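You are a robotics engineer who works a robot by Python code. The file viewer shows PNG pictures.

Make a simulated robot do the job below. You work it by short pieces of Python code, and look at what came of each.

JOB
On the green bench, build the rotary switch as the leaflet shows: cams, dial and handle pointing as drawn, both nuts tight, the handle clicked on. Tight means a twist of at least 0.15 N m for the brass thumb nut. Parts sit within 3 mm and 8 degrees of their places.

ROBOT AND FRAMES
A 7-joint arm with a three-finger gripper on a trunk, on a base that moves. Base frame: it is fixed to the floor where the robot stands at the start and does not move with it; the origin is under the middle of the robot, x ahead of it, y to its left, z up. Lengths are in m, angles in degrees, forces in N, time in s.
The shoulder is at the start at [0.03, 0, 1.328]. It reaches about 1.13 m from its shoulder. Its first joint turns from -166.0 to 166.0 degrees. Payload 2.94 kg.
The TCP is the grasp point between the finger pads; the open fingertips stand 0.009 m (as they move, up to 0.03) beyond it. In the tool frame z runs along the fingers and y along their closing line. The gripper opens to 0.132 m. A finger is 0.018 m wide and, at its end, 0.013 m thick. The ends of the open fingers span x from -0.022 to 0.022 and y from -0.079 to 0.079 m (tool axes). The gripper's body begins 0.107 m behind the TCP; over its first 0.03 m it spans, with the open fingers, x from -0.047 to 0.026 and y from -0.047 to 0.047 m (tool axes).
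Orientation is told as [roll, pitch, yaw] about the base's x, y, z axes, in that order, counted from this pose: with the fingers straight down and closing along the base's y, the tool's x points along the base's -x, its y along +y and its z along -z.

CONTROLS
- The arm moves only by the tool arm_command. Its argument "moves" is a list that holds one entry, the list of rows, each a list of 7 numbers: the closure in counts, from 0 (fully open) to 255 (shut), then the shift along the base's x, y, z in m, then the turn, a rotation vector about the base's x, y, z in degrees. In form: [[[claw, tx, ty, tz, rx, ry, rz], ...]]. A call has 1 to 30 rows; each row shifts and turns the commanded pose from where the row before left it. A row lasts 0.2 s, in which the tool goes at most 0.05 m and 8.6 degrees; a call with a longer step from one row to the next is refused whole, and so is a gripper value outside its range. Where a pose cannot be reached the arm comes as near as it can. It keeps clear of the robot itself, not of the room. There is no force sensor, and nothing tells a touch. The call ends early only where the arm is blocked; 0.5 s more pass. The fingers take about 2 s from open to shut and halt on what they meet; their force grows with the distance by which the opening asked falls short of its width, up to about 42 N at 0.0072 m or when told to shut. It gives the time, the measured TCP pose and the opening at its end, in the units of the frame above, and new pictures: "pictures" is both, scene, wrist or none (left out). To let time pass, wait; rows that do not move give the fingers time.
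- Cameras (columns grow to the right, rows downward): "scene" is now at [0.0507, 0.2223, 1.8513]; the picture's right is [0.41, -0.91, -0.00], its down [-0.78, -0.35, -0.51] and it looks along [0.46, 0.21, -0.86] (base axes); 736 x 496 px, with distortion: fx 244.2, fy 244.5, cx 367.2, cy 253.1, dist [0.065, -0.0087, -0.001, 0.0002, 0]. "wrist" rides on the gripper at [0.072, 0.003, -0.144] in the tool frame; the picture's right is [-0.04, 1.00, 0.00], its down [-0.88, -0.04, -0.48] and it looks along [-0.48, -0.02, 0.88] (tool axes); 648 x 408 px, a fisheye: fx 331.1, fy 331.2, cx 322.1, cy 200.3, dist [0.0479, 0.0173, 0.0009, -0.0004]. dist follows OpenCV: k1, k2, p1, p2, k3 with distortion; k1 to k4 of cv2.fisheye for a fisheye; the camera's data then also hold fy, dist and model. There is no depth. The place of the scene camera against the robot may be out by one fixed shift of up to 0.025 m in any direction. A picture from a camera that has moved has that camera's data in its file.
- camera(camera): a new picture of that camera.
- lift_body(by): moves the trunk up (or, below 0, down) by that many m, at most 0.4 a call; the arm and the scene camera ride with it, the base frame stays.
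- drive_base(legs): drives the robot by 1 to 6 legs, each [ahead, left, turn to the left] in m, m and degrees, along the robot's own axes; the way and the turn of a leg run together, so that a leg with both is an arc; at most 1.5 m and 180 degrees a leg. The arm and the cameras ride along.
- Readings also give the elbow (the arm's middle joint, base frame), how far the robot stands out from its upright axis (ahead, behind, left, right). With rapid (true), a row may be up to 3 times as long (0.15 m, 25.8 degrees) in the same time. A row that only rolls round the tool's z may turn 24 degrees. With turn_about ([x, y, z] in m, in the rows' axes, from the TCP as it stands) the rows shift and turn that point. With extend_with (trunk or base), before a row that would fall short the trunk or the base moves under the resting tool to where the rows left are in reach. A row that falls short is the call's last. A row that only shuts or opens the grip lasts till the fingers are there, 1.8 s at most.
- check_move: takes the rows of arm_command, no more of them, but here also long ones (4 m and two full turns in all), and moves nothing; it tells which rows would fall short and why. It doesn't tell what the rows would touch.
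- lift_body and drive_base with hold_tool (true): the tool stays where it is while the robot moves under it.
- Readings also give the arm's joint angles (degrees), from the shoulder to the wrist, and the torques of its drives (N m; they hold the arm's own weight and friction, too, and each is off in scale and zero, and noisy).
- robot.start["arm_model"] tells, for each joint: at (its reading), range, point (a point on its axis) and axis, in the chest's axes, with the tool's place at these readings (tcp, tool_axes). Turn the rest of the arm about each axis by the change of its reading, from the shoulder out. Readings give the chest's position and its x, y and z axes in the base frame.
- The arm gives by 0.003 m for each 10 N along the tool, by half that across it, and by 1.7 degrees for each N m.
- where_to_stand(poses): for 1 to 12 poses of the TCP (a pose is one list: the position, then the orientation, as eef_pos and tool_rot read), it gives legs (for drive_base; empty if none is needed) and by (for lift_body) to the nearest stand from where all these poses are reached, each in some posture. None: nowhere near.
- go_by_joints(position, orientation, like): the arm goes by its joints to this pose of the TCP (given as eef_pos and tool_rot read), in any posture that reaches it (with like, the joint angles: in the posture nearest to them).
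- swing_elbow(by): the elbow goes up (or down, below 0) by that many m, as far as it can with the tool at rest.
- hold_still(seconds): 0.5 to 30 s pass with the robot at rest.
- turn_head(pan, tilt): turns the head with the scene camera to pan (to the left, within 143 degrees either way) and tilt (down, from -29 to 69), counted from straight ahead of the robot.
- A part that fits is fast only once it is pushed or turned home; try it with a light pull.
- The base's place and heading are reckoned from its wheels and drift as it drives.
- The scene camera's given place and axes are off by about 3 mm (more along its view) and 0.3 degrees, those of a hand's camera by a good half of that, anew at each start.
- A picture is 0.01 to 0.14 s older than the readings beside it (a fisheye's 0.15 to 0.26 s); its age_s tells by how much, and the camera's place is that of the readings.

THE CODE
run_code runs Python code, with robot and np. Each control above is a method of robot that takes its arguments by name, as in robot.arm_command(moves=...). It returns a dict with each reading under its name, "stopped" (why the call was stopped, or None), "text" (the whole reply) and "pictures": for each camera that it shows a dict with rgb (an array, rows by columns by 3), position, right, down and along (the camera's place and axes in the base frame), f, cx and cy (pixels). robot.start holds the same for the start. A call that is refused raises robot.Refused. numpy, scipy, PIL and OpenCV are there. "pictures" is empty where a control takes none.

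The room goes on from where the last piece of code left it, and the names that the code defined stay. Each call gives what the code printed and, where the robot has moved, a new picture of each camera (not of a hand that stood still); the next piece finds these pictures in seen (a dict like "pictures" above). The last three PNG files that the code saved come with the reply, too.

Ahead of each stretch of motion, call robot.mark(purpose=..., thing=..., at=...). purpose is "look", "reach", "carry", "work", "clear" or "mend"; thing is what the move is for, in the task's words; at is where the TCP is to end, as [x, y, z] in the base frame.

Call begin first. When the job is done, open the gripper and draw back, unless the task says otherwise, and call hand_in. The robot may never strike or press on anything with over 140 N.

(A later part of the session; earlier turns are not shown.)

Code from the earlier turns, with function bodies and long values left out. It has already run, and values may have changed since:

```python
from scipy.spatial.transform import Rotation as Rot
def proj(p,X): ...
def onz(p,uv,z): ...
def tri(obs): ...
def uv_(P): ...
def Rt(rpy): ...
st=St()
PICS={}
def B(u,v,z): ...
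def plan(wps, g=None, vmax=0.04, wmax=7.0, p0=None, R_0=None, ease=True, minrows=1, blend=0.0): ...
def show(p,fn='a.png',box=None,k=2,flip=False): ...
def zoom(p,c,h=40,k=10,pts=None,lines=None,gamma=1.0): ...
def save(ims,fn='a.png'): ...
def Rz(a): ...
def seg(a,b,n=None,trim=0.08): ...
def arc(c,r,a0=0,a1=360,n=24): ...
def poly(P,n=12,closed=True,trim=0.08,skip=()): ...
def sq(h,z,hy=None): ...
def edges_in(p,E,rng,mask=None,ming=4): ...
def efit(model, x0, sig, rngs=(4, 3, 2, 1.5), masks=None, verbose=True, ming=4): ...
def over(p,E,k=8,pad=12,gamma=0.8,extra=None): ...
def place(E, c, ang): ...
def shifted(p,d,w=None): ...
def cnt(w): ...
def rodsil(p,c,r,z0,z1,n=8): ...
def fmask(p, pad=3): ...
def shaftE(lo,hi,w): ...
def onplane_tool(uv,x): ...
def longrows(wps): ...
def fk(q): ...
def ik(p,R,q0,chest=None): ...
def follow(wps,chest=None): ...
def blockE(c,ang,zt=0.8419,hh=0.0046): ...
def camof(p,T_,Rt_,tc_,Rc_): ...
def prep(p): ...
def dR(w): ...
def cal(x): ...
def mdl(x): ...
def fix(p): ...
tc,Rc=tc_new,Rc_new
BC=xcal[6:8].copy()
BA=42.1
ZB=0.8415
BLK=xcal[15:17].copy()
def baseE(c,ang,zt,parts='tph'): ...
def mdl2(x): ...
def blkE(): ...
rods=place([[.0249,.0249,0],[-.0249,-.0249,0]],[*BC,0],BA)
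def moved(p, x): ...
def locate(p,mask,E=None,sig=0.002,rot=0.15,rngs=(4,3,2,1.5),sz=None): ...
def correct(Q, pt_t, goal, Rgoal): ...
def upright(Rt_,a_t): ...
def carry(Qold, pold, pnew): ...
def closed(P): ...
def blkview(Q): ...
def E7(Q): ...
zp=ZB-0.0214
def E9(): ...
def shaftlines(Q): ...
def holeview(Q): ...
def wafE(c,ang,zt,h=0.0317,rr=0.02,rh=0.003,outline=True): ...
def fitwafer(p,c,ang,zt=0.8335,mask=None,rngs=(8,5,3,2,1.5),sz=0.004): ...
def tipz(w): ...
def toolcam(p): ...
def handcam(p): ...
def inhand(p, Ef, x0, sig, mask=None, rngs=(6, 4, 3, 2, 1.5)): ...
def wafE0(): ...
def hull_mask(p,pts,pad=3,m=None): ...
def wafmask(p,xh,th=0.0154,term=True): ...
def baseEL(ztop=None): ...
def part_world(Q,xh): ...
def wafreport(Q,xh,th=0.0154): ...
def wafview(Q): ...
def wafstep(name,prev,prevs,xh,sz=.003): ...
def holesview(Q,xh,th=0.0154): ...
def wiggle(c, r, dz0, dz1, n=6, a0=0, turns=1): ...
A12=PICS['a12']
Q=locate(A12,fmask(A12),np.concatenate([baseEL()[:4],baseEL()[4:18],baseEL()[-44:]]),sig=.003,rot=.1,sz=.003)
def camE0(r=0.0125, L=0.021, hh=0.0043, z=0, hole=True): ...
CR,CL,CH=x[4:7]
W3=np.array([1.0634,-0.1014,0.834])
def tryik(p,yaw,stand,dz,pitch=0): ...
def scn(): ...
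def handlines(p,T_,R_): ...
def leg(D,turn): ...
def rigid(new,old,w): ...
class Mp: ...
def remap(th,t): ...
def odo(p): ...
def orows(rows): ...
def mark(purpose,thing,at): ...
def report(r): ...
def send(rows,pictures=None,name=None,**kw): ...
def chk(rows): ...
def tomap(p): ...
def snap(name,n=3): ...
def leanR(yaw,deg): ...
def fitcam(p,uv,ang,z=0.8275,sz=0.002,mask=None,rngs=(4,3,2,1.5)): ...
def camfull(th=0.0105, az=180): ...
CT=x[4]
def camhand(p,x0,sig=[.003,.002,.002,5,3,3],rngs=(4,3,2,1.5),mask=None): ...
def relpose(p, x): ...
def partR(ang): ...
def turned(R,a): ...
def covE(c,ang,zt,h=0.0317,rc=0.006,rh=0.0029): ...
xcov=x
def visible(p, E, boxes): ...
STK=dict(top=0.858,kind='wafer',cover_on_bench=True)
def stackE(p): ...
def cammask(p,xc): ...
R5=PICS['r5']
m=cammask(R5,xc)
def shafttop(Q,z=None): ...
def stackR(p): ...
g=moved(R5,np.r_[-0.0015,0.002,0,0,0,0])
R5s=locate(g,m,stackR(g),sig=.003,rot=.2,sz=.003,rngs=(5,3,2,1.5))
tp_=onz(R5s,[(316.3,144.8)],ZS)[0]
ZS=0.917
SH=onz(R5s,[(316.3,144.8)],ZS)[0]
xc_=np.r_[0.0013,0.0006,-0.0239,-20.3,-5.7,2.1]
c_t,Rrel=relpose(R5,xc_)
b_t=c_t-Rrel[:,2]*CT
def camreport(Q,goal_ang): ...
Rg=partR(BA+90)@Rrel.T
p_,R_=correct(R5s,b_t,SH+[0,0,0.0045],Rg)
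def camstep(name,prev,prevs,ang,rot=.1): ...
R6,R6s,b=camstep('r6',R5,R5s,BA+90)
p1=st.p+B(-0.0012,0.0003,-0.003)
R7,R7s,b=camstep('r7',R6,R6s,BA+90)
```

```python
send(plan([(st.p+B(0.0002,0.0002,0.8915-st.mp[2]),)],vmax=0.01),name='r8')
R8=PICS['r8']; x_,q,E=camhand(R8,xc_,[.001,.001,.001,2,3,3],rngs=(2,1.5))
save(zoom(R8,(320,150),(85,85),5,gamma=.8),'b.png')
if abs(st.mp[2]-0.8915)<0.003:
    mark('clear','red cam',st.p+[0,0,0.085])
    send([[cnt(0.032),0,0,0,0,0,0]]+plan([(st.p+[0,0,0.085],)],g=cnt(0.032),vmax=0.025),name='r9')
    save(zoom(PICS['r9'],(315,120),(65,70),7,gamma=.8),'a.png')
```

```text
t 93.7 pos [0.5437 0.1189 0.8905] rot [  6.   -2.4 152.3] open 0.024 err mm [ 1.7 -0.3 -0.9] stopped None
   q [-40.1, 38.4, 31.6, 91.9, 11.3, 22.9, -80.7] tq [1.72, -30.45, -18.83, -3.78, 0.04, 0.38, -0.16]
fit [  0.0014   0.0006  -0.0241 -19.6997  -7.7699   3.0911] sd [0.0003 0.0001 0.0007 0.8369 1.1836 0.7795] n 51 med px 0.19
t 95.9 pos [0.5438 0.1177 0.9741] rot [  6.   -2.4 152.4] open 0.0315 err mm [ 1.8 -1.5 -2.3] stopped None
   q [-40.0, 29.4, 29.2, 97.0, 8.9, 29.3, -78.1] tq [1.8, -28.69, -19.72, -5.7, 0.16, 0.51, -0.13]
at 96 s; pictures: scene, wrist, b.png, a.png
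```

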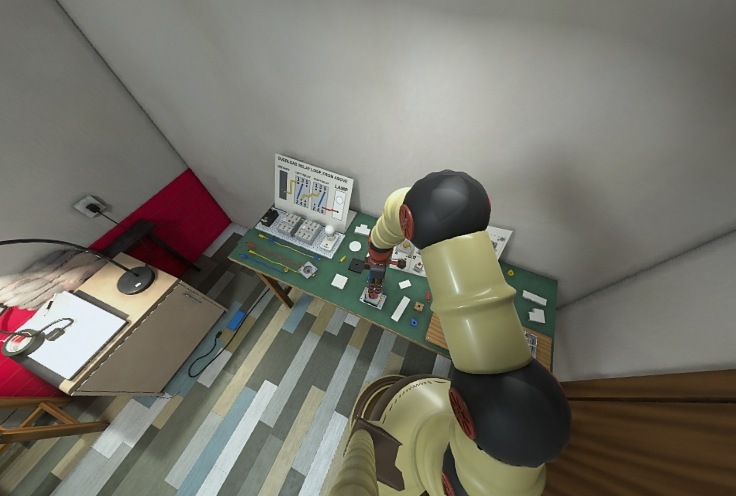

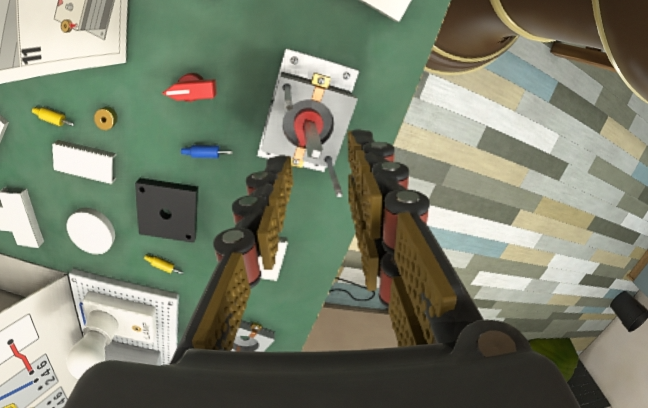

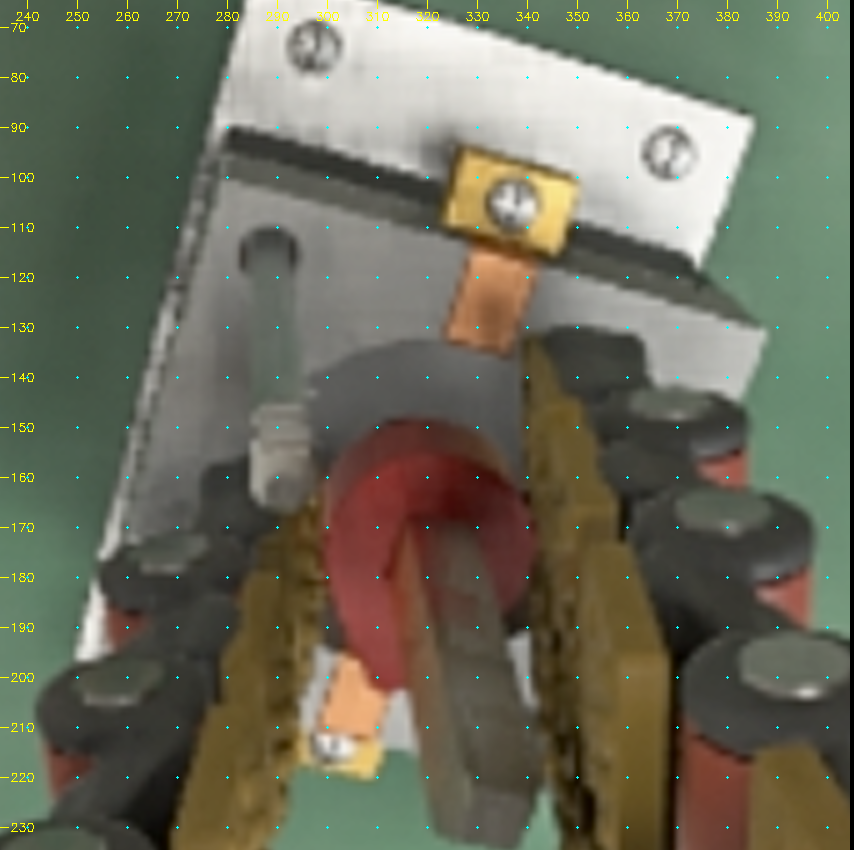

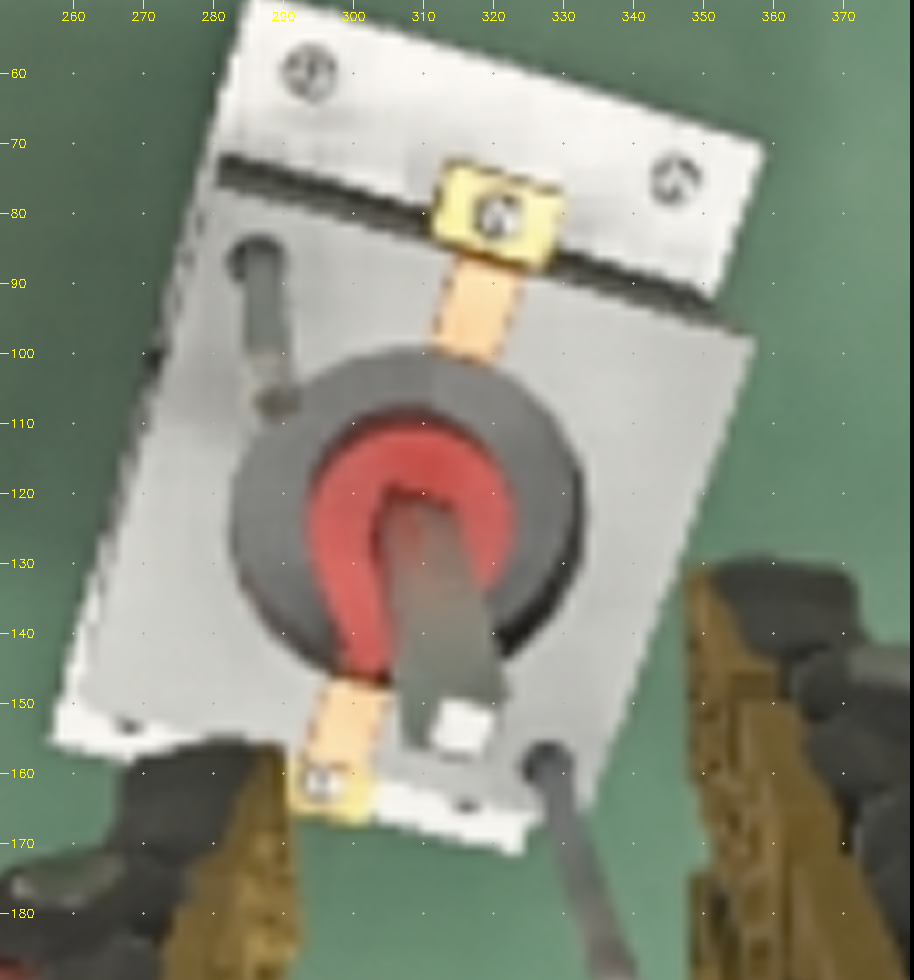

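```python
R9=PICS['r9']
def finemask(p): return fmask(p,1)
views=[('a12',Q,finemask(A12)),('r9',None,finemask(R9)),('r5',R5s,cammask(R5,xc_)),('r6',R6s,cammask(R6,xc_)),('r8',None,cammask(R8,xc_))]
g=moved(R9,np.r_[-0.001,0.001,0,0,0,0]); R9s=locate(g,finemask(R9),stackR(g),sig=.003,rot=.2,sz=.003,rngs=(5,3,2,1.5))
g=moved(R8,np.r_[-0.001,0.001,0,0,0,0]); R8s=locate(g,cammask(R8,xc_),stackR(g),sig=.003,rot=.2,sz=.003,rngs=(7,5,3,2,1.5))
VS=[(PICS['a12'],Q),(R9,R9s),(R5,R5s),(R8,R8s)]; MS=[finemask(A12),finemask(R9),cammask(R5,xc_),cammask(R8,xc_)]
def model_edges(x,p,sel=None):
    hx,hy,zp_,zt,rr,ro,wx,wy,wa=x[:9]
    cam=(p['position']-np.r_[BC,0])@Rz(BA-90); sg=np.sign(cam[0])
    E=[place(np.concatenate([poly(sq(hx,zp_,hy),16),seg([sg*.0318,-.0318,zp_],[sg*.0318,.0318,zp_],14)]),[*BC,0],BA)]
    E.append(place(np.concatenate([poly(sq(.0318,zt),12),arc([0,0,zt],rr,15,165,10),arc([0,0,zt],rr,195,345,10)]),[BC[0]+wx,BC[1]+wy,0],BA+wa))
    rd=place([[ro,ro,0],[-ro,-ro,0]],[*BC,0],BA)
    E+=[rodsil(p,r,.0024,0.863,0.9135,8) for r in rd]
    return np.concatenate(E)
x0m=[.0516,.0339,zp,.858,.0206,.0249,0,0,0]
boxes=[(BC,BA,.0325,.0325,zp+.001,.857),(BC,BA,.042,.008,ZB,.857),(BC,BA,.0055,.0055,.858,.917)]
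SEL=[]
for (p,q) in VS:
    E=model_edges(x0m,q); V=visible(q,E,boxes); SEL.append(np.array([np.any(np.all(np.isclose(V[:,0],e[0]),1)) for e in E]))
init=[np.r_[q['T']-p['T'],0,0,0] for p,q in VS]
def mdl(x):
    out=[]
    for i,(p,q) in enumerate(VS):
        Rc_=dR(x[9:12])@Rc; d=x[12+6*i:18+6*i]
        qq=camof(p,p['T']+d[:3],dR(d[3:])@p['Rt'],tc,Rc_); out.append((qq,model_edges(x,qq)[SEL[i]]))
    return out
x=efit(mdl,np.r_[x0m,0,0,0,np.concatenate(init)],[.0005,.0005,.001,.002,.0005,.0003,.0004,.0004,.4]+[.1]*3+([.003]*3+[.2]*3)*4,rngs=(4,3,2,1.3),masks=MS)
M=mdl(x); save([over(p,E,5) for p,E in M[:2]],'a.png'); save([over(p,E,5) for p,E in M[2:]],'b.png')
qa,qr=M[0][0],M[1][0]
for nm,a,b in [('shaft',(323.3,149.3),(315.6,153.6)),('rodFR',None,None)]:
    if a: t_=tri([(qa,a),(qr,b),(M[2][0],(316.3,144.8))]); print(nm,t_,(uv_(t_[0])-uv_(BC))*1000)
xx=efit(lambda y:[(qr,place(camE0(CR,CL,CH)[:26],[BC[0]+y[2],BC[1]+y[3],y[0]],y[1]))],[0.856,BA+90,0,0],[.005,2,.0004,.0004],rngs=(2,1.5))
```

```text
fit [-0.0001  0.0006  0.0028 -0.2959 -0.5562 -0.0965] sd [0.0004 0.0003 0.0005 0.1185 0.1566 0.1089] n 117 med px 0.32
tcp [0.5431 0.1199 0.9774] cmd [0.542  0.1192 0.9764] true-cmd mm [1.1 0.7 1. ] rpy [  5.97  -1.77 152.32]
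fit [ 0.002  -0.0003  0.0084 -0.0344 -0.3231 -0.2257] sd [0.0003 0.0002 0.0008 0.1274 0.153  0.1374] n 59 med px 0.25
tcp [0.5444 0.1192 0.8985] cmd [0.542  0.1192 0.8914] true-cmd mm [ 2.4 -0.1  7.1] rpy [  5.84  -2.08 152.18]
fit [ 0.0515  0.0336  0.8216  0.8569  0.0208  0.0248  0.0008 -0.0003  0.1238 -0.0616  0.0574 -0.1473  0.      0.0001 -0.0049  0.0776 -0.1355 -0.0386 -0.0002
  0.0011  0.0011 -0.0337 -0.0434 -0.1583 -0.0005  0.0007 -0.001  -0.073  -0.0875 -0.1757  0.0001  0.0009  0.0015  0.0049 -0.1183 -0.2207] sd [0.0001 0.0001 0.0008 0.0008 0.0001 0.0001 0.0001 0.0001 0.1396 0.0906 0.0804 0.0784 0.0005 0.0005 0.001  0.1646 0.1434 0.1408 0.0005 0.0004 0.0009 0.1182
 0.1555 0.1137 0.0006 0.0004 0.001  0.1321 0.1601 0.1324 0.0003 0.0003 0.001  0.1358 0.1572 0.1267] n 427 med px 0.17
shaft (array([0.5395, 0.118 , 0.917 ]), [0.0004, 0.0002, 0.0003]) [-0.0876 -0.2945]
fit [  0.8561 132.0979  -0.0001   0.0001] sd [0.0012 2.     0.0003 0.0001] n 25 med px 0.06
at 96 s; pictures: a.png, b.png
```

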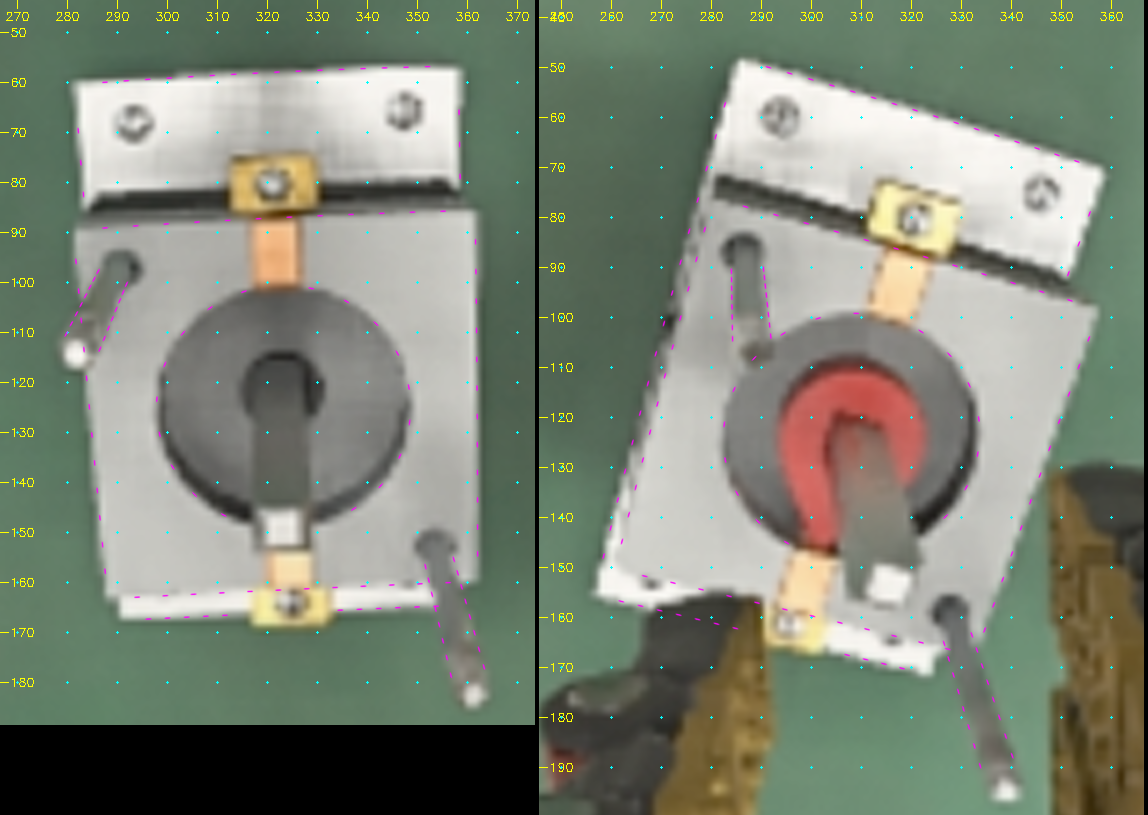

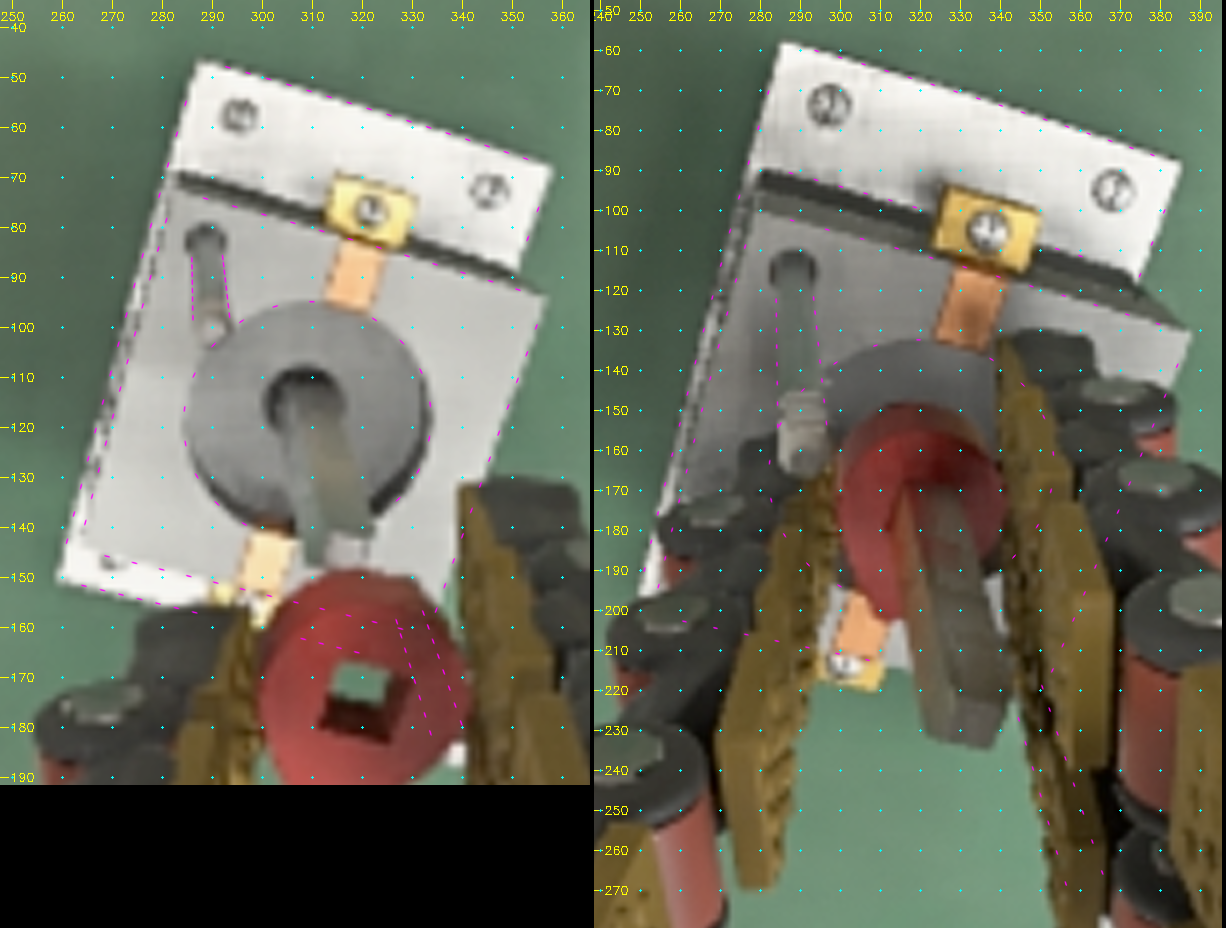

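```python
zp=0.8215; STK['top']=0.857; STK['off']=np.array([0.0007,-0.0003]); ZS=0.917
def stackE(p,top=True):
    zt=STK['top']; E=[poly(sq(0.0515,zp,0.0337),16)]
    cam=(p['position']-np.r_[BC,0])@Rz(BA-90)
    if abs(cam[0])>0.036: sg=np.sign(cam[0]); E.append(seg([sg*.0318,-.0318,zp],[sg*.0318,.0318,zp],14))
    E=[place(np.concatenate(E),[*BC,0],BA)]; c=[*(BC+STK['off']),0]
    if top:
        if STK['kind']=='wafer': E.append(place(np.concatenate([poly(sq(.0318,zt),12),arc([0,0,zt],.0208,15,165,10),arc([0,0,zt],.0208,195,345,10)]),c,BA))
        else: E.append(place(poly(sq(STK.get('h',.0318),zt),12),c,BA))
    E.append(place(poly(sq(.0165,.8424),8),[*BLK,0],41.9))
    boxes=[(BC,BA,.0325,.0325,zp+.001,zt-0.001),(BC,BA,.042,.008,ZB,min(zt,0.888)+.001),(BC,BA,.0055,.0055,zt,.917)]+[(r,BA,.0035,.0035,zt,.918) for r in rods]
    return visible(p,np.concatenate(E),boxes)
mark('reach','second wafer',np.r_[W3[:2],0.852])
Rw=Rt([0,0,142.3])
rows=plan([(B(0.55,0.55,0.99),Rt([2,-1,147])),(np.r_[W3[:2],0.96]+B(-0.005,-0.025,0),Rw),(np.r_[W3[:2],0.893],)],g=cnt(0.088),vmax=0.04,blend=1.0)
print(len(rows))
if chk(rows):
    send(rows,name='b1'); B1=PICS['b1']
    xw=fitwafer(B1,W3,52.3,0.835,rngs=(10,7,5,3,2,1.5),mask=fmask(B1,1))
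    save(over(B1,wafE(xw[:2],xw[2],xw[3],0.0317,0.0206,0.0029),6,pad=25),'a.png')
```

```text
18
every row is in reach
t 100.8 pos [ 1.0642 -0.1019  0.8941] rot [  0.3   0.3 142.6] open 0.0868 err mm [ 0.8 -0.5  1.1] stopped None
   q [15.1, 47.8, 25.6, 76.7, -0.5, 29.8, -115.0] tq [1.39, -36.14, -21.35, -6.55, 0.06, 0.13, -0.13]
fit [ 1.0633 -0.1    52.9781  0.8358] sd [0.0001 0.0001 0.1368 0.0003] n 96 med px 0.19
at 101 s; pictures: scene, wrist, a.png
```

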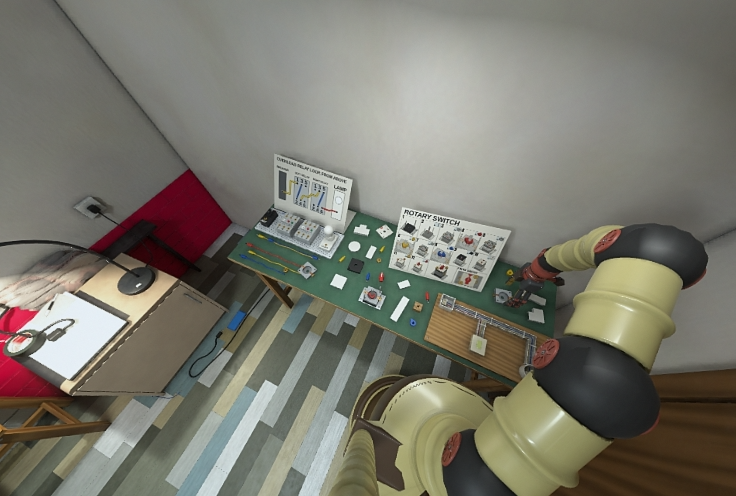

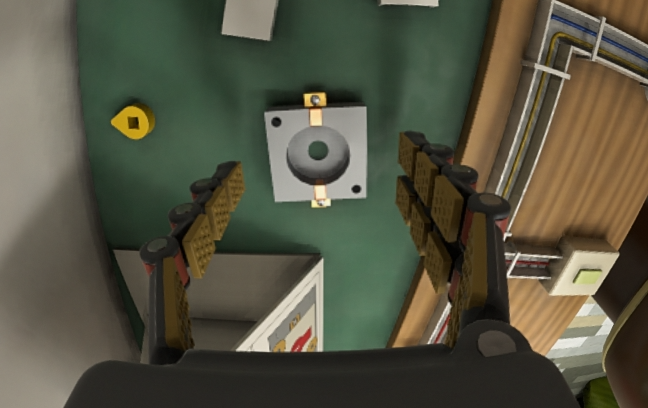

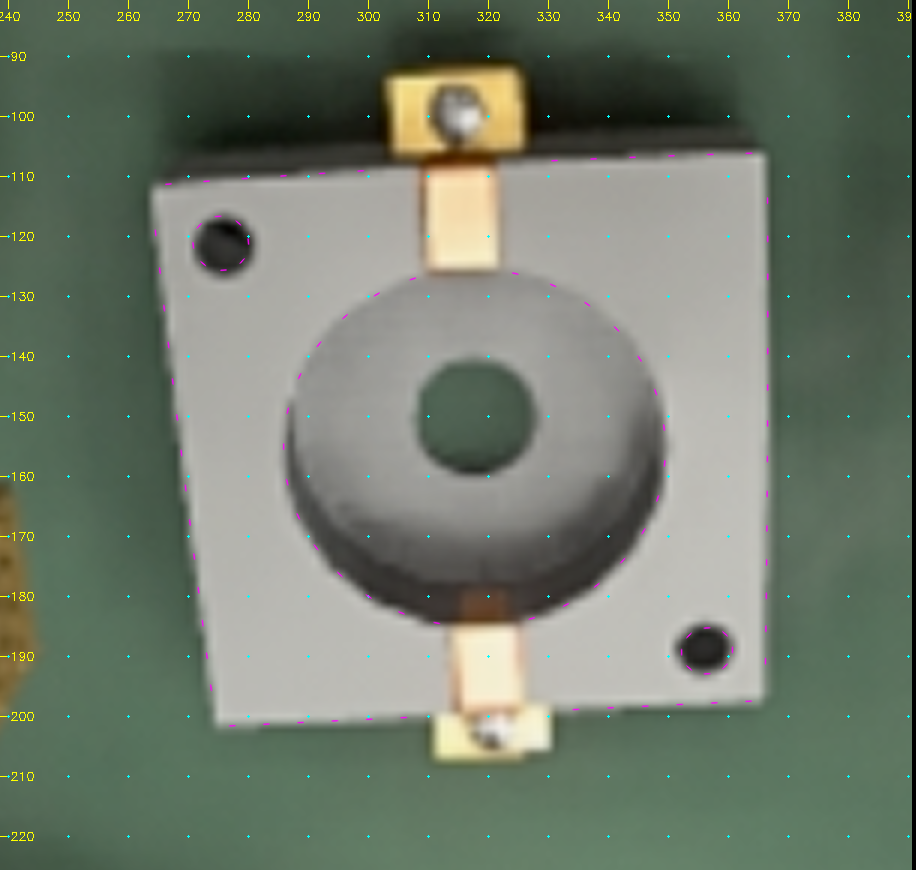

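```python
xy_=fitcam(B1,(133,122),44,z=0.830); print('yellow',uv_(xy_[:2]))
p_,R_=correct(B1,np.array([0,0,tipz(0.0637)]),np.r_[xw[:2],xw[3]-0.011],Rt([0,0,xw[2]+90]))
send(plan([(p_,R_)],g=cnt(0.076),vmax=0.015)+[[255,0,0,0,0,0,0]],name='b2')
B2=PICS['b2']
xh,q,E=inhand(B2,wafE0(),[0,0,-0.018,90,0,0],[.003,.002,.003,1,1,1],mask=fmask(B2,1))
save(over(q,E,6),'b.png')
if 0.06<st.r['opening']<0.066:
    Rg=Rt([0,0,BA+90])
    tgt=np.r_[BC-Rz(BA+90)[:2,:2]@xh[:2],ZS+0.0155+0.009-xh[2]]
    mark('carry','second wafer',np.r_[tgt[:2],0.89])
    p0=st.p.copy()
    rows=plan([(p0+[0,0,0.05],),(B(0.72,0.62,0.975),Rt([0,0,140])),(np.r_[tgt[:2],0.985]+B(0.03,0,0),Rg),(tgt,)],vmax=0.037,blend=0.8)
    print(len(rows),tgt)
    if chk(rows):
        send(rows,name='b3'); B3=PICS['b3']
        show(B3,'a.png',k=2.4,flip=True)
```

```text
fit [ 1.1652 -0.0194 44.2769  0.8313] sd [0.0002 0.0006 0.8457 0.0009] n 54 med px 0.08
yellow [0.7926 0.8544]
t 103.3 pos [ 1.0614 -0.0989  0.852 ] rot [ -0.1  -0.3 142.6] open 0.0637 err mm [-0.5 -0.1 -1.1] stopped None
   q [15.0, 52.0, 26.3, 74.0, 0.9, 27.5, -116.0] tq [2.11, -35.57, -21.18, -6.64, -0.02, 0.34, -0.11]
fit [-0.0019  0.0002 -0.0178 90.0787 -0.7788  0.1775] sd [0.0002 0.0001 0.0005 0.2058 0.4759 0.4379] n 71 med px 0.25
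20 [0.5386 0.1197 0.9593]
every row is in reach
t 108.3 pos [0.5394 0.1206 0.9585] rot [  0.3   0.3 132.5] open 0.0637 err mm [ 0.8  0.9 -0.8] stopped None
   q [-42.8, 27.6, 33.8, 96.8, 0.2, 22.0, -47.5] tq [2.27, -29.49, -19.58, -4.91, 0.18, 0.22, -0.19]
at 108 s; pictures: scene, wrist, b.png, a.png
```

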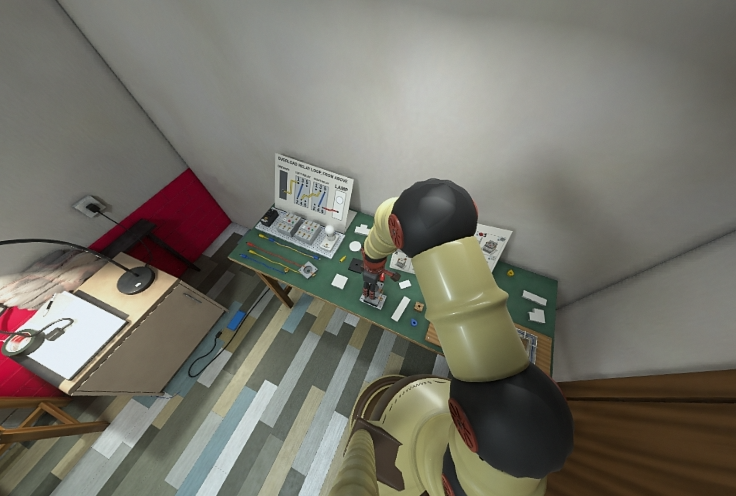

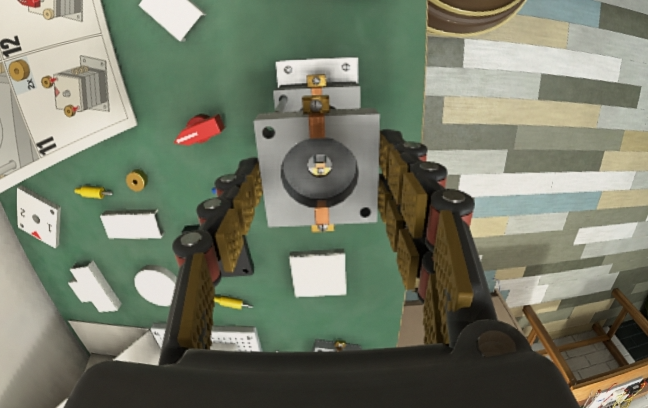

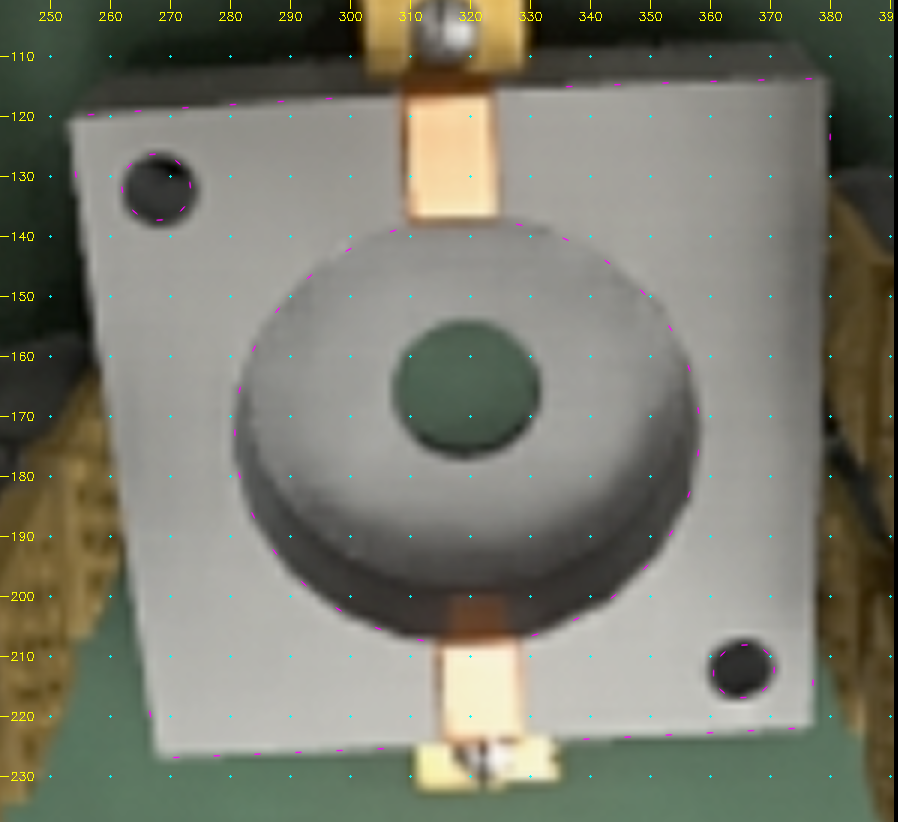

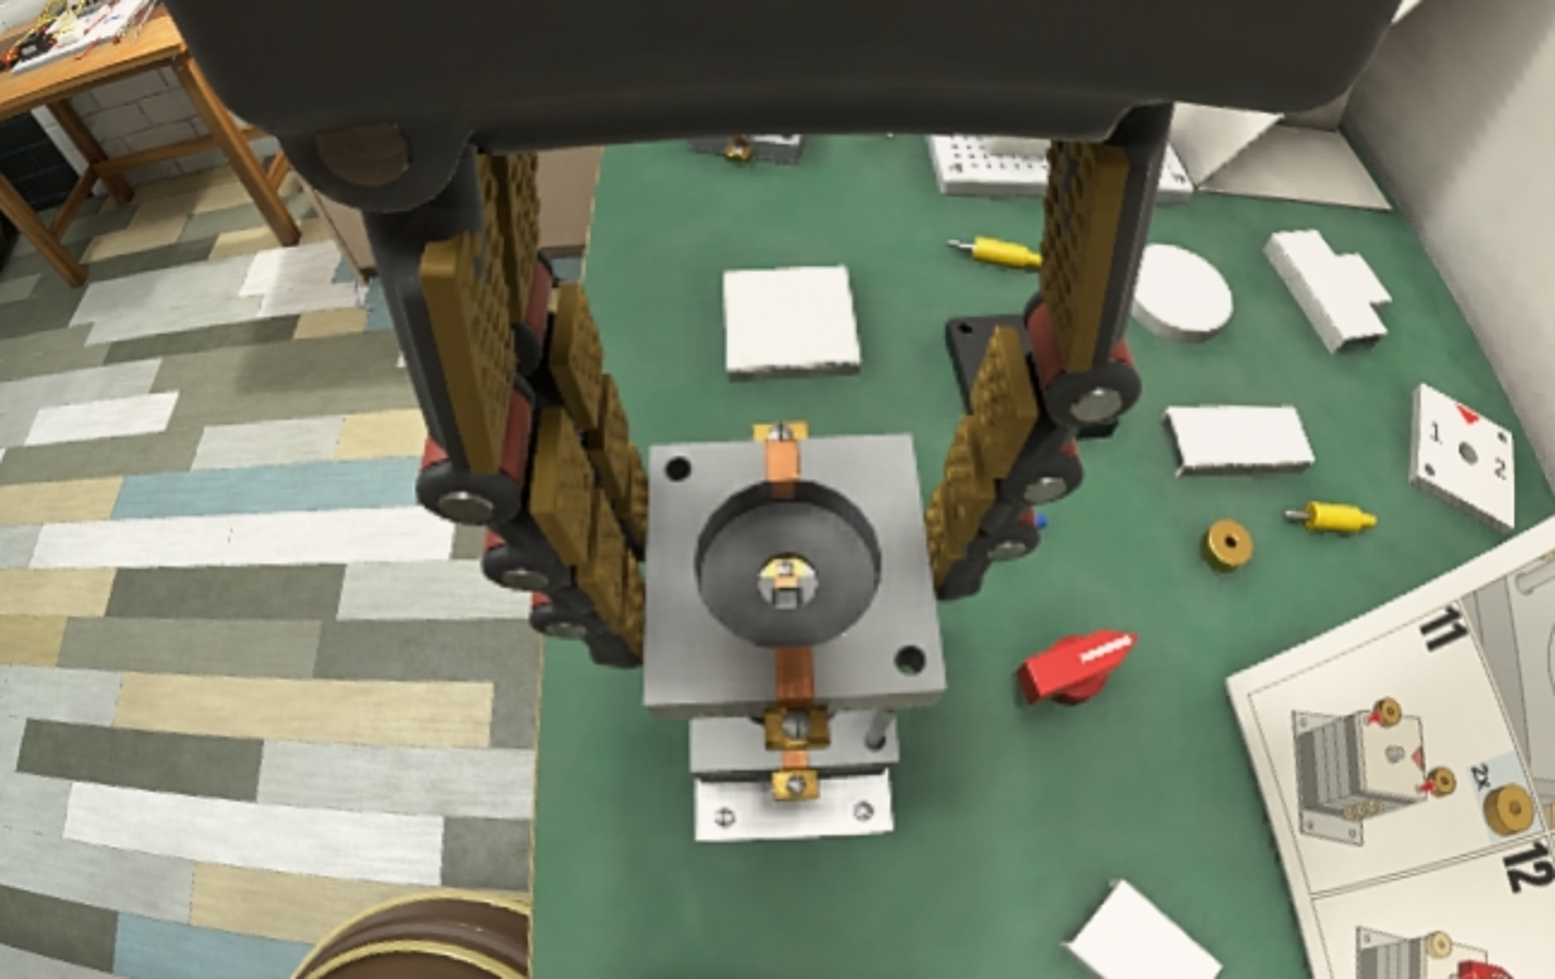

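```python
def wafreport(Q,xh,th=0.0155):
    c,Rp=part_world(Q,xh); cb=c-Rp[:,2]*th; da=(np.degrees(np.arctan2(Rp[1,1],Rp[0,1]))-BA+90)%180-90
    print('bottom z %.4f'%cb[2],'offset uv mm',((uv_(cb)-uv_(BC))*1000).round(2),'angle',round(da,2),'tilt',np.degrees(Rp[:2,2]).round(2)); return cb,da
def wafstep(name,prev,prevs,xh,sz=.0015,Ef=None,maskf=None,th=0.0155,rngs=(5,3,2,1.5),view=True):
    p=PICS[name]; g=p if prev is None else carry(prevs,prev,p); m=(maskf or wafmask)(p,xh)
    Q=locate(g,m,stackR(g),sig=.002,rot=.1,sz=sz,rngs=rngs)
    x2,q,E=inhand(p,wafE0() if Ef is None else Ef,xh,[.001,.001,.001,.5,.3,.3],mask=fmask(p,1),rngs=(3,2,1.5)); cb,da=wafreport(Q,x2,th)
    if view: save([zoom(Q,(318,88),(55,40),8,gamma=.8,lines=[proj(Q,np.array([e[0],e[0]+(e[1]-e[0])/np.linalg.norm(e[1]-e[0])*0.001])) for e in stackR(Q)]),zoom(Q,(320,165),(20,20),14,gamma=0.7,lines=[proj(Q,place(closed(sq(.0027,ZS)),[*BC,0],BA))])],'a.png')
    return p,Q,cb,da,x2
B3,B3s,cb,da,xh=wafstep('b3',None,None,xh)
```

```text
fit [-0.0012 -0.0007  0.0008 -0.0109  0.0263 -0.0533] sd [0.0002 0.0002 0.0008 0.0955 0.0903 0.0938] n 45 med px 0.17
tcp [0.5383 0.1199 0.9586] cmd [0.5386 0.1197 0.9593] true-cmd mm [-0.3  0.2 -0.7] rpy [  0.32   0.27 132.46]
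fit [-0.0019  0.0001 -0.0181 90.035  -0.8221  0.1645] sd [0.0001 0.0001 0.0003 0.1563 0.2594 0.2464] n 71 med px 0.23
bottom z 0.9251 offset uv mm [-0.25  0.02] angle 0.4 tilt [-0.66 -0.02]
at 108 s; pictures: a.png
```

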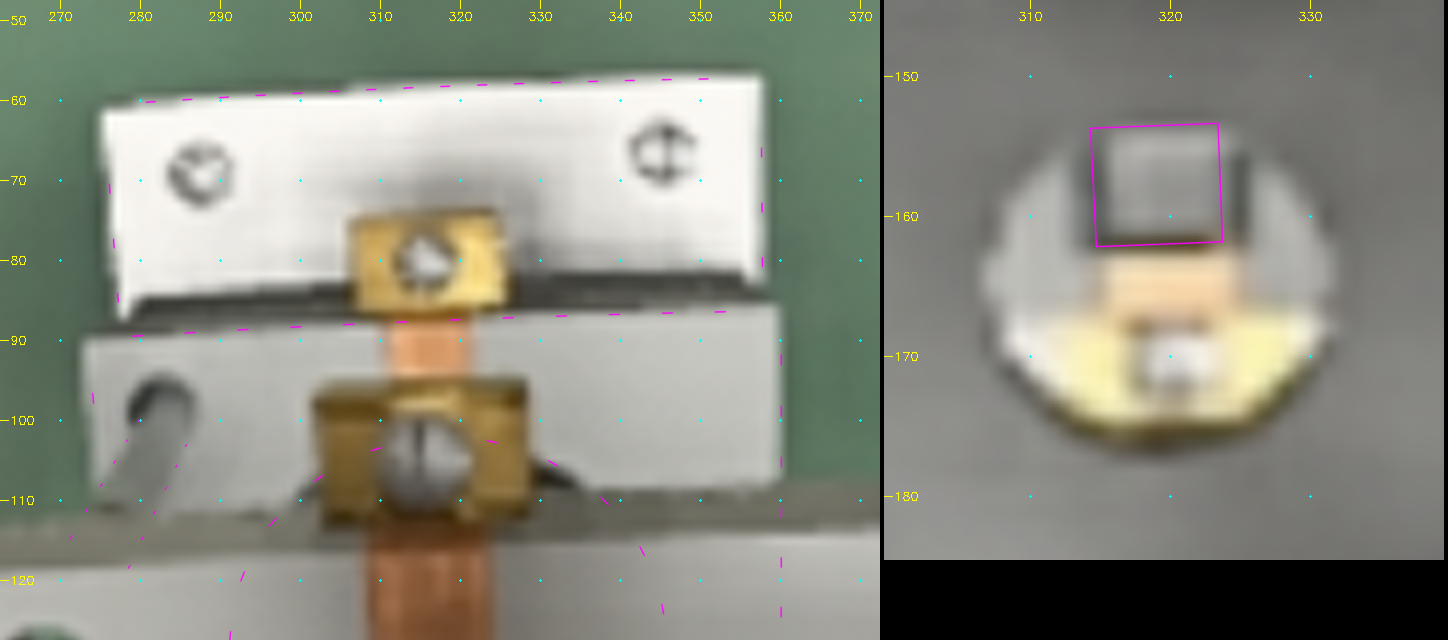

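```python
def wafgoal(Q,xh,zb,th=0.0155,ang=None,tiltgain=0.7):
    c,Rp=part_world(Q,xh); cb=c-Rp[:,2]*th; pt=Q['Rt'].T@(cb-Q['T']); da=(np.degrees(np.arctan2(Rp[1,1],Rp[0,1]))-BA+90)%180-90
    w=np.cross(Rp[:,2],[0,0,1.])*tiltgain; Rg=Rz(-da)@Rot.from_rotvec(w).as_matrix()@Q['Rt']
    return correct(Q,pt,np.r_[BC,zb],Rg)
p_,R_=wafgoal(B3s,xh,0.9168)
rows=plan([(p_+[0,0,0.001],R_)],vmax=0.004); send(rows+[],name='b4')
B4,B4s,cb,da,_=wafstep('b4',B3,B3s,xh,view=False)
off=np.r_[BC-cb[:2],0]*0.6
send(wiggle(st.p+off+[0,0,0.9166-cb[2]],0.001,-0.0012,-0.004,a0=np.degrees(np.arctan2(*(uv_(off))[::-1]))),name='b5')
B5,B5s,cb,da,_=wafstep('b5',B4,B4s,xh)
```

```text
t 109.3 pos [0.5408 0.119  0.9528] rot [  0.9   0.  131.9] open 0.0637 err mm [ 1.8 -0.5  0.7] stopped None
   q [-42.4, 28.3, 34.0, 96.3, 1.6, 21.7, -48.7] tq [3.01, -27.2, -19.08, -5.17, -0.03, 0.1, -0.22]
fit [ 0.0013  0.0017 -0.0001  0.0093  0.0045 -0.032 ] sd [0.0002 0.0003 0.0009 0.0965 0.0922 0.0938] n 36 med px 0.23
tcp [0.5407 0.1203 0.953 ] cmd [0.539  0.1195 0.9521] true-cmd mm [1.7 0.8 1. ] rpy [  0.81  -0.04 131.89]
fit [-0.0018  0.0001 -0.0181 90.0407 -0.8755  0.1596] sd [0.0001 0.0001 0.0003 0.1541 0.2587 0.2461] n 71 med px 0.22
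bottom z 0.9194 offset uv mm [0.91 1.8 ] angle -0.16 tilt [-0.12  0.05]
t 111.7 pos [0.5401 0.119  0.9431] rot [  0.9   0.  132. ] open 0.0637 err mm [ 2.2 -0.2 -2.2] stopped None
   q [-42.4, 29.0, 34.3, 95.9, 1.6, 21.0, -48.8] tq [3.08, -29.84, -19.81, -5.16, 0.06, -0.08, -0.16]
fit [-0.0005 -0.0003 -0.0001 -0.0047  0.0045 -0.0531] sd [0.0002 0.0003 0.0009 0.0973 0.0969 0.0946] n 32 med px 0.16
tcp [0.5403 0.1193 0.9435] cmd [0.5379 0.1192 0.9453] true-cmd mm [ 2.4  0.1 -1.8] rpy [  0.84  -0.04 131.93]
fit [-0.0019  0.     -0.0181 90.0527 -0.8177  0.1815] sd [0.0001 0.0001 0.0003 0.1526 0.2592 0.2444] n 71 med px 0.23
bottom z 0.9099 offset uv mm [1.39 0.78] angle -0.11 tilt [-0.08  0.12]
at 112 s; pictures: scene, wrist, a.png
```

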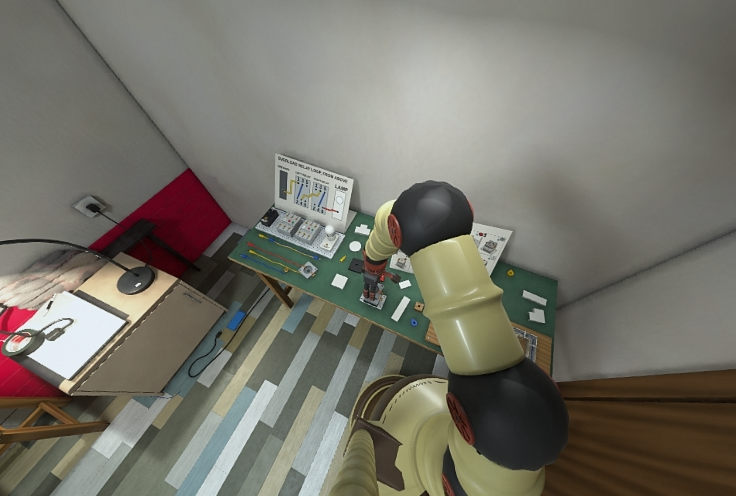

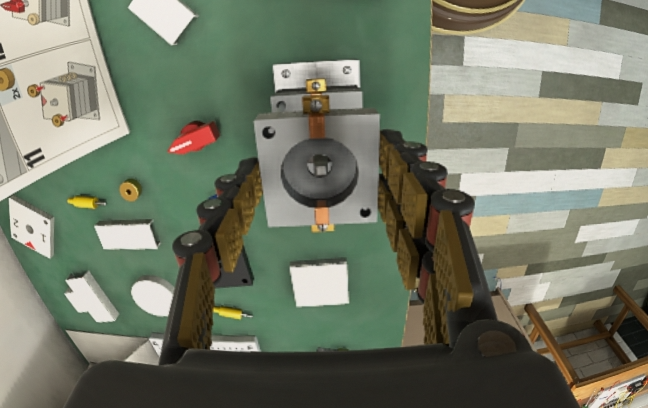

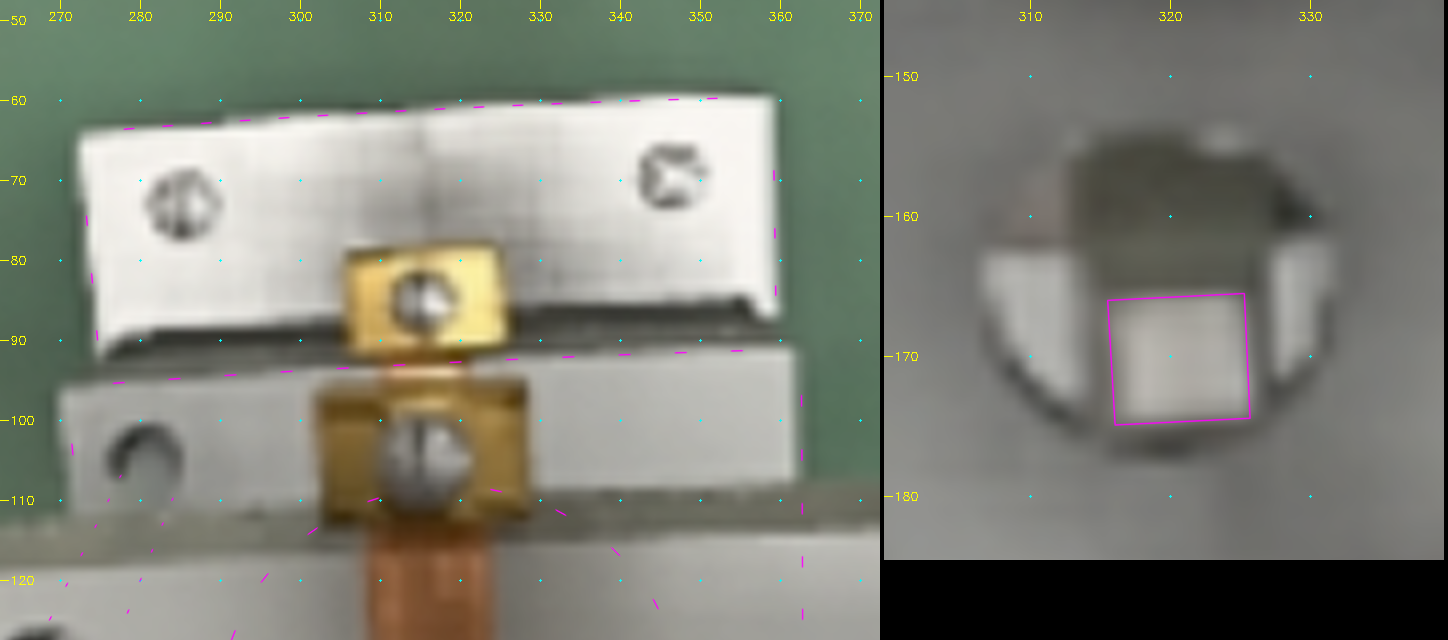

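```python
send(plan([(st.p+[0,0,0.857-cb[2]+0.0005],)],vmax=0.01),name='b6')
B6,B6s,cb,da,_=wafstep('b6',B5,B5s,xh,view=False)
if cb[2]<0.862:
    send(plan([(st.p+[0,0,-0.003],)],vmax=0.003)); tq=st.r['joint torques']
    mark('clear','second wafer',st.p+[0,0,0.09])
    send([[cnt(0.078),0,0,0,0,0,0]]+plan([(st.p+[0,0,0.092],)],g=cnt(0.078),vmax=0.03),name='b7')
    B7=PICS['b7']; STK['top']=0.8727
    g=moved(B7,np.r_[-0.0005,0,0,0,0,0]); B7s=locate(g,fmask(B7,1),np.concatenate([stackE(g,False),rodsil(g,rods[0],.0024,.877,.9135),rodsil(g,rods[1],.0024,.877,.9135)]),sig=.002,rot=.1,sz=.002,rngs=(5,3,2,1.5))
    xw=fitwafer(B7s,BC,BA,0.8727,rngs=(4,3,2,1.5))
    save(over(B7s,np.concatenate([stackR(B7s)]),7),'a.png')
```

```text
t 113.4 pos [0.5393 0.1192 0.891 ] rot [  0.9  -0.1 132. ] open 0.0637 err mm [ 1.4 -0.  -1.8] stopped None
   q [-42.4, 34.7, 36.1, 92.3, 2.1, 17.2, -49.3] tq [3.21, -30.88, -19.76, -4.84, -0.08, -0.07, -0.1]
fit [ 0.0006  0.0001  0.0014 -0.0349  0.02   -0.0801] sd [0.0002 0.0001 0.0007 0.0895 0.0947 0.0851] n 37 med px 0.2
tcp [0.5397 0.1199 0.8936] cmd [0.5379 0.1192 0.8928] true-cmd mm [1.9 0.7 0.8] rpy [  0.93  -0.09 131.86]
fit [-0.0019  0.0001 -0.0179 90.0095 -0.7799  0.1897] sd [0.0001 0.0001 0.0003 0.1685 0.2638 0.2502] n 66 med px 0.25
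bottom z 0.8603 offset uv mm [0.65 0.66] angle -0.23 tilt [0.04 0.17]
t 113.9 pos [0.5393 0.119  0.8907] rot [  0.4  -0.2 132. ] open 0.0637 err mm [ 1.4 -0.2  0.9] stopped None
   q [-42.5, 34.8, 36.1, 92.2, 1.5, 16.8, -48.7] tq [2.01, -25.95, -17.65, -5.53, 0.45, -0.73, -0.35]
t 116.2 pos [0.5403 0.12   0.9792] rot [  0.7  -0.1 131.8] open 0.0779 err mm [ 2.4  0.8 -2.6] stopped None
   q [-42.5, 25.2, 33.4, 97.7, 1.3, 23.9, -48.3] tq [1.36, -28.62, -19.89, -5.81, 0.06, 0.3, -0.12]
fit [ 0.0005  0.0001 -0.0022 -0.0092 -0.014  -0.0383] sd [0.0002 0.0002 0.0013 0.0902 0.0859 0.0883] n 53 med px 0.17
tcp [0.54   0.1197 0.9767] cmd [0.5379 0.1192 0.9818] true-cmd mm [ 2.1  0.5 -5.1] rpy [  0.7   -0.05 131.84]
fit [ 0.5403  0.1185 41.9564  0.8734] sd [0.0001 0.0001 0.1695 0.0004] n 94 med px 0.19
at 116 s; pictures: scene, wrist, a.png
```

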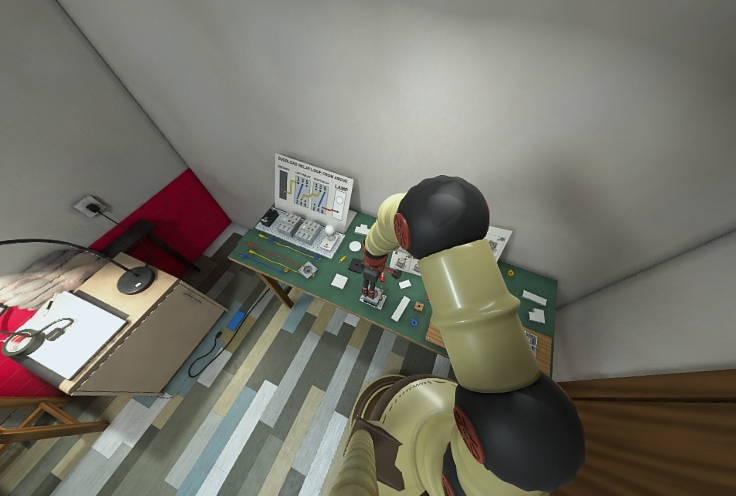

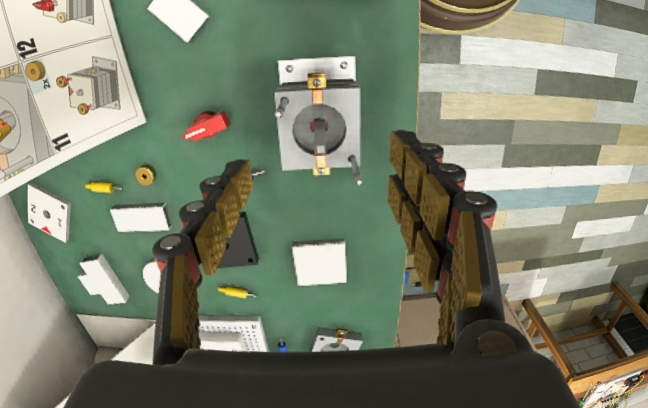

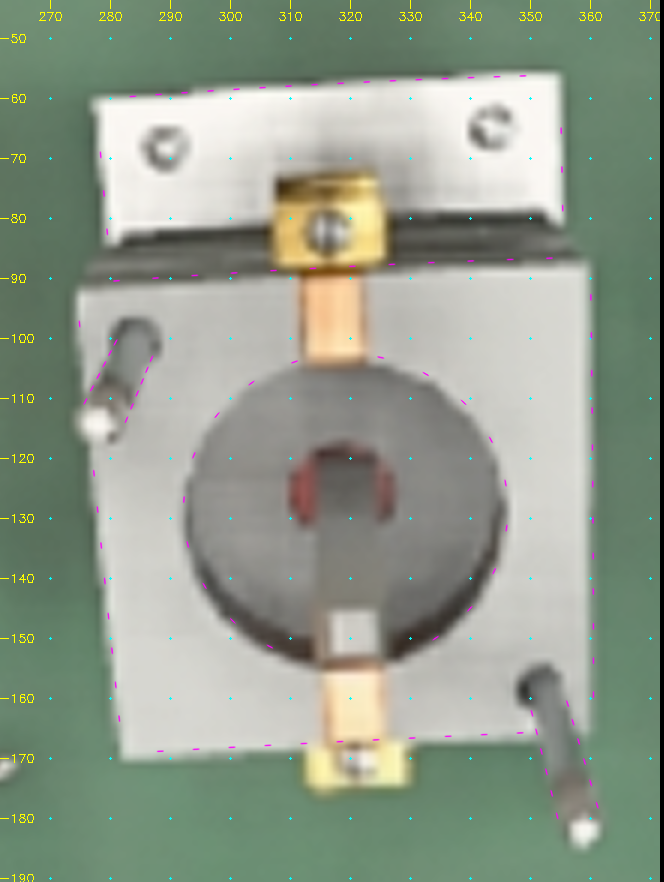

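```python
STK['top']=0.873; STK['off']=np.array([0.0005,0.0002])
YEL=np.r_[xy_[:2],0.830]
mark('reach','yellow cam',YEL+[0,0,0.024])
Ry_=leanR(xy_[2]-20,6)
tgt=YEL+[0,0,0.058]+B(0,-0.010,0)
rows=plan([(B(0.62,0.56,1.0),Rt([0,0,72])),(B(0.80,0.72,0.96),leanR(32,5)),(tgt,Ry_)],g=cnt(0.04),vmax=0.04,wmax=7.5,blend=1.0); print(len(rows))
if chk(rows):
    send(rows,name='y1'); Y1=PICS['y1']
    xr=fitcam(Y1,proj(Y1,[YEL])[0],44.3,z=0.830,rngs=(8,5,3,2,1.5),mask=fmask(Y1,1))
    save(over(Y1,place(camE0(CR,CL,CH),[xr[0],xr[1],xr[3]],xr[2]),9,pad=35),'a.png')
```

```text
21
every row is in reach
t 121.4 pos [ 1.1602 -0.0259  0.8873] rot [ 1.8 -5.6 24.2] open 0.0398 err mm [ 2.5  0.2 -0.7] stopped None
   q [13.8, 59.2, 21.1, 57.8, 2.5, 35.9, 2.2] tq [1.72, -40.91, -23.69, -9.16, 0.08, -0.11, -0.14]
fit [ 1.1666 -0.0178 44.1747  0.8311] sd [0.0004 0.0002 0.7851 0.0008] n 54 med px 0.11
at 121 s; pictures: scene, wrist, a.png
```

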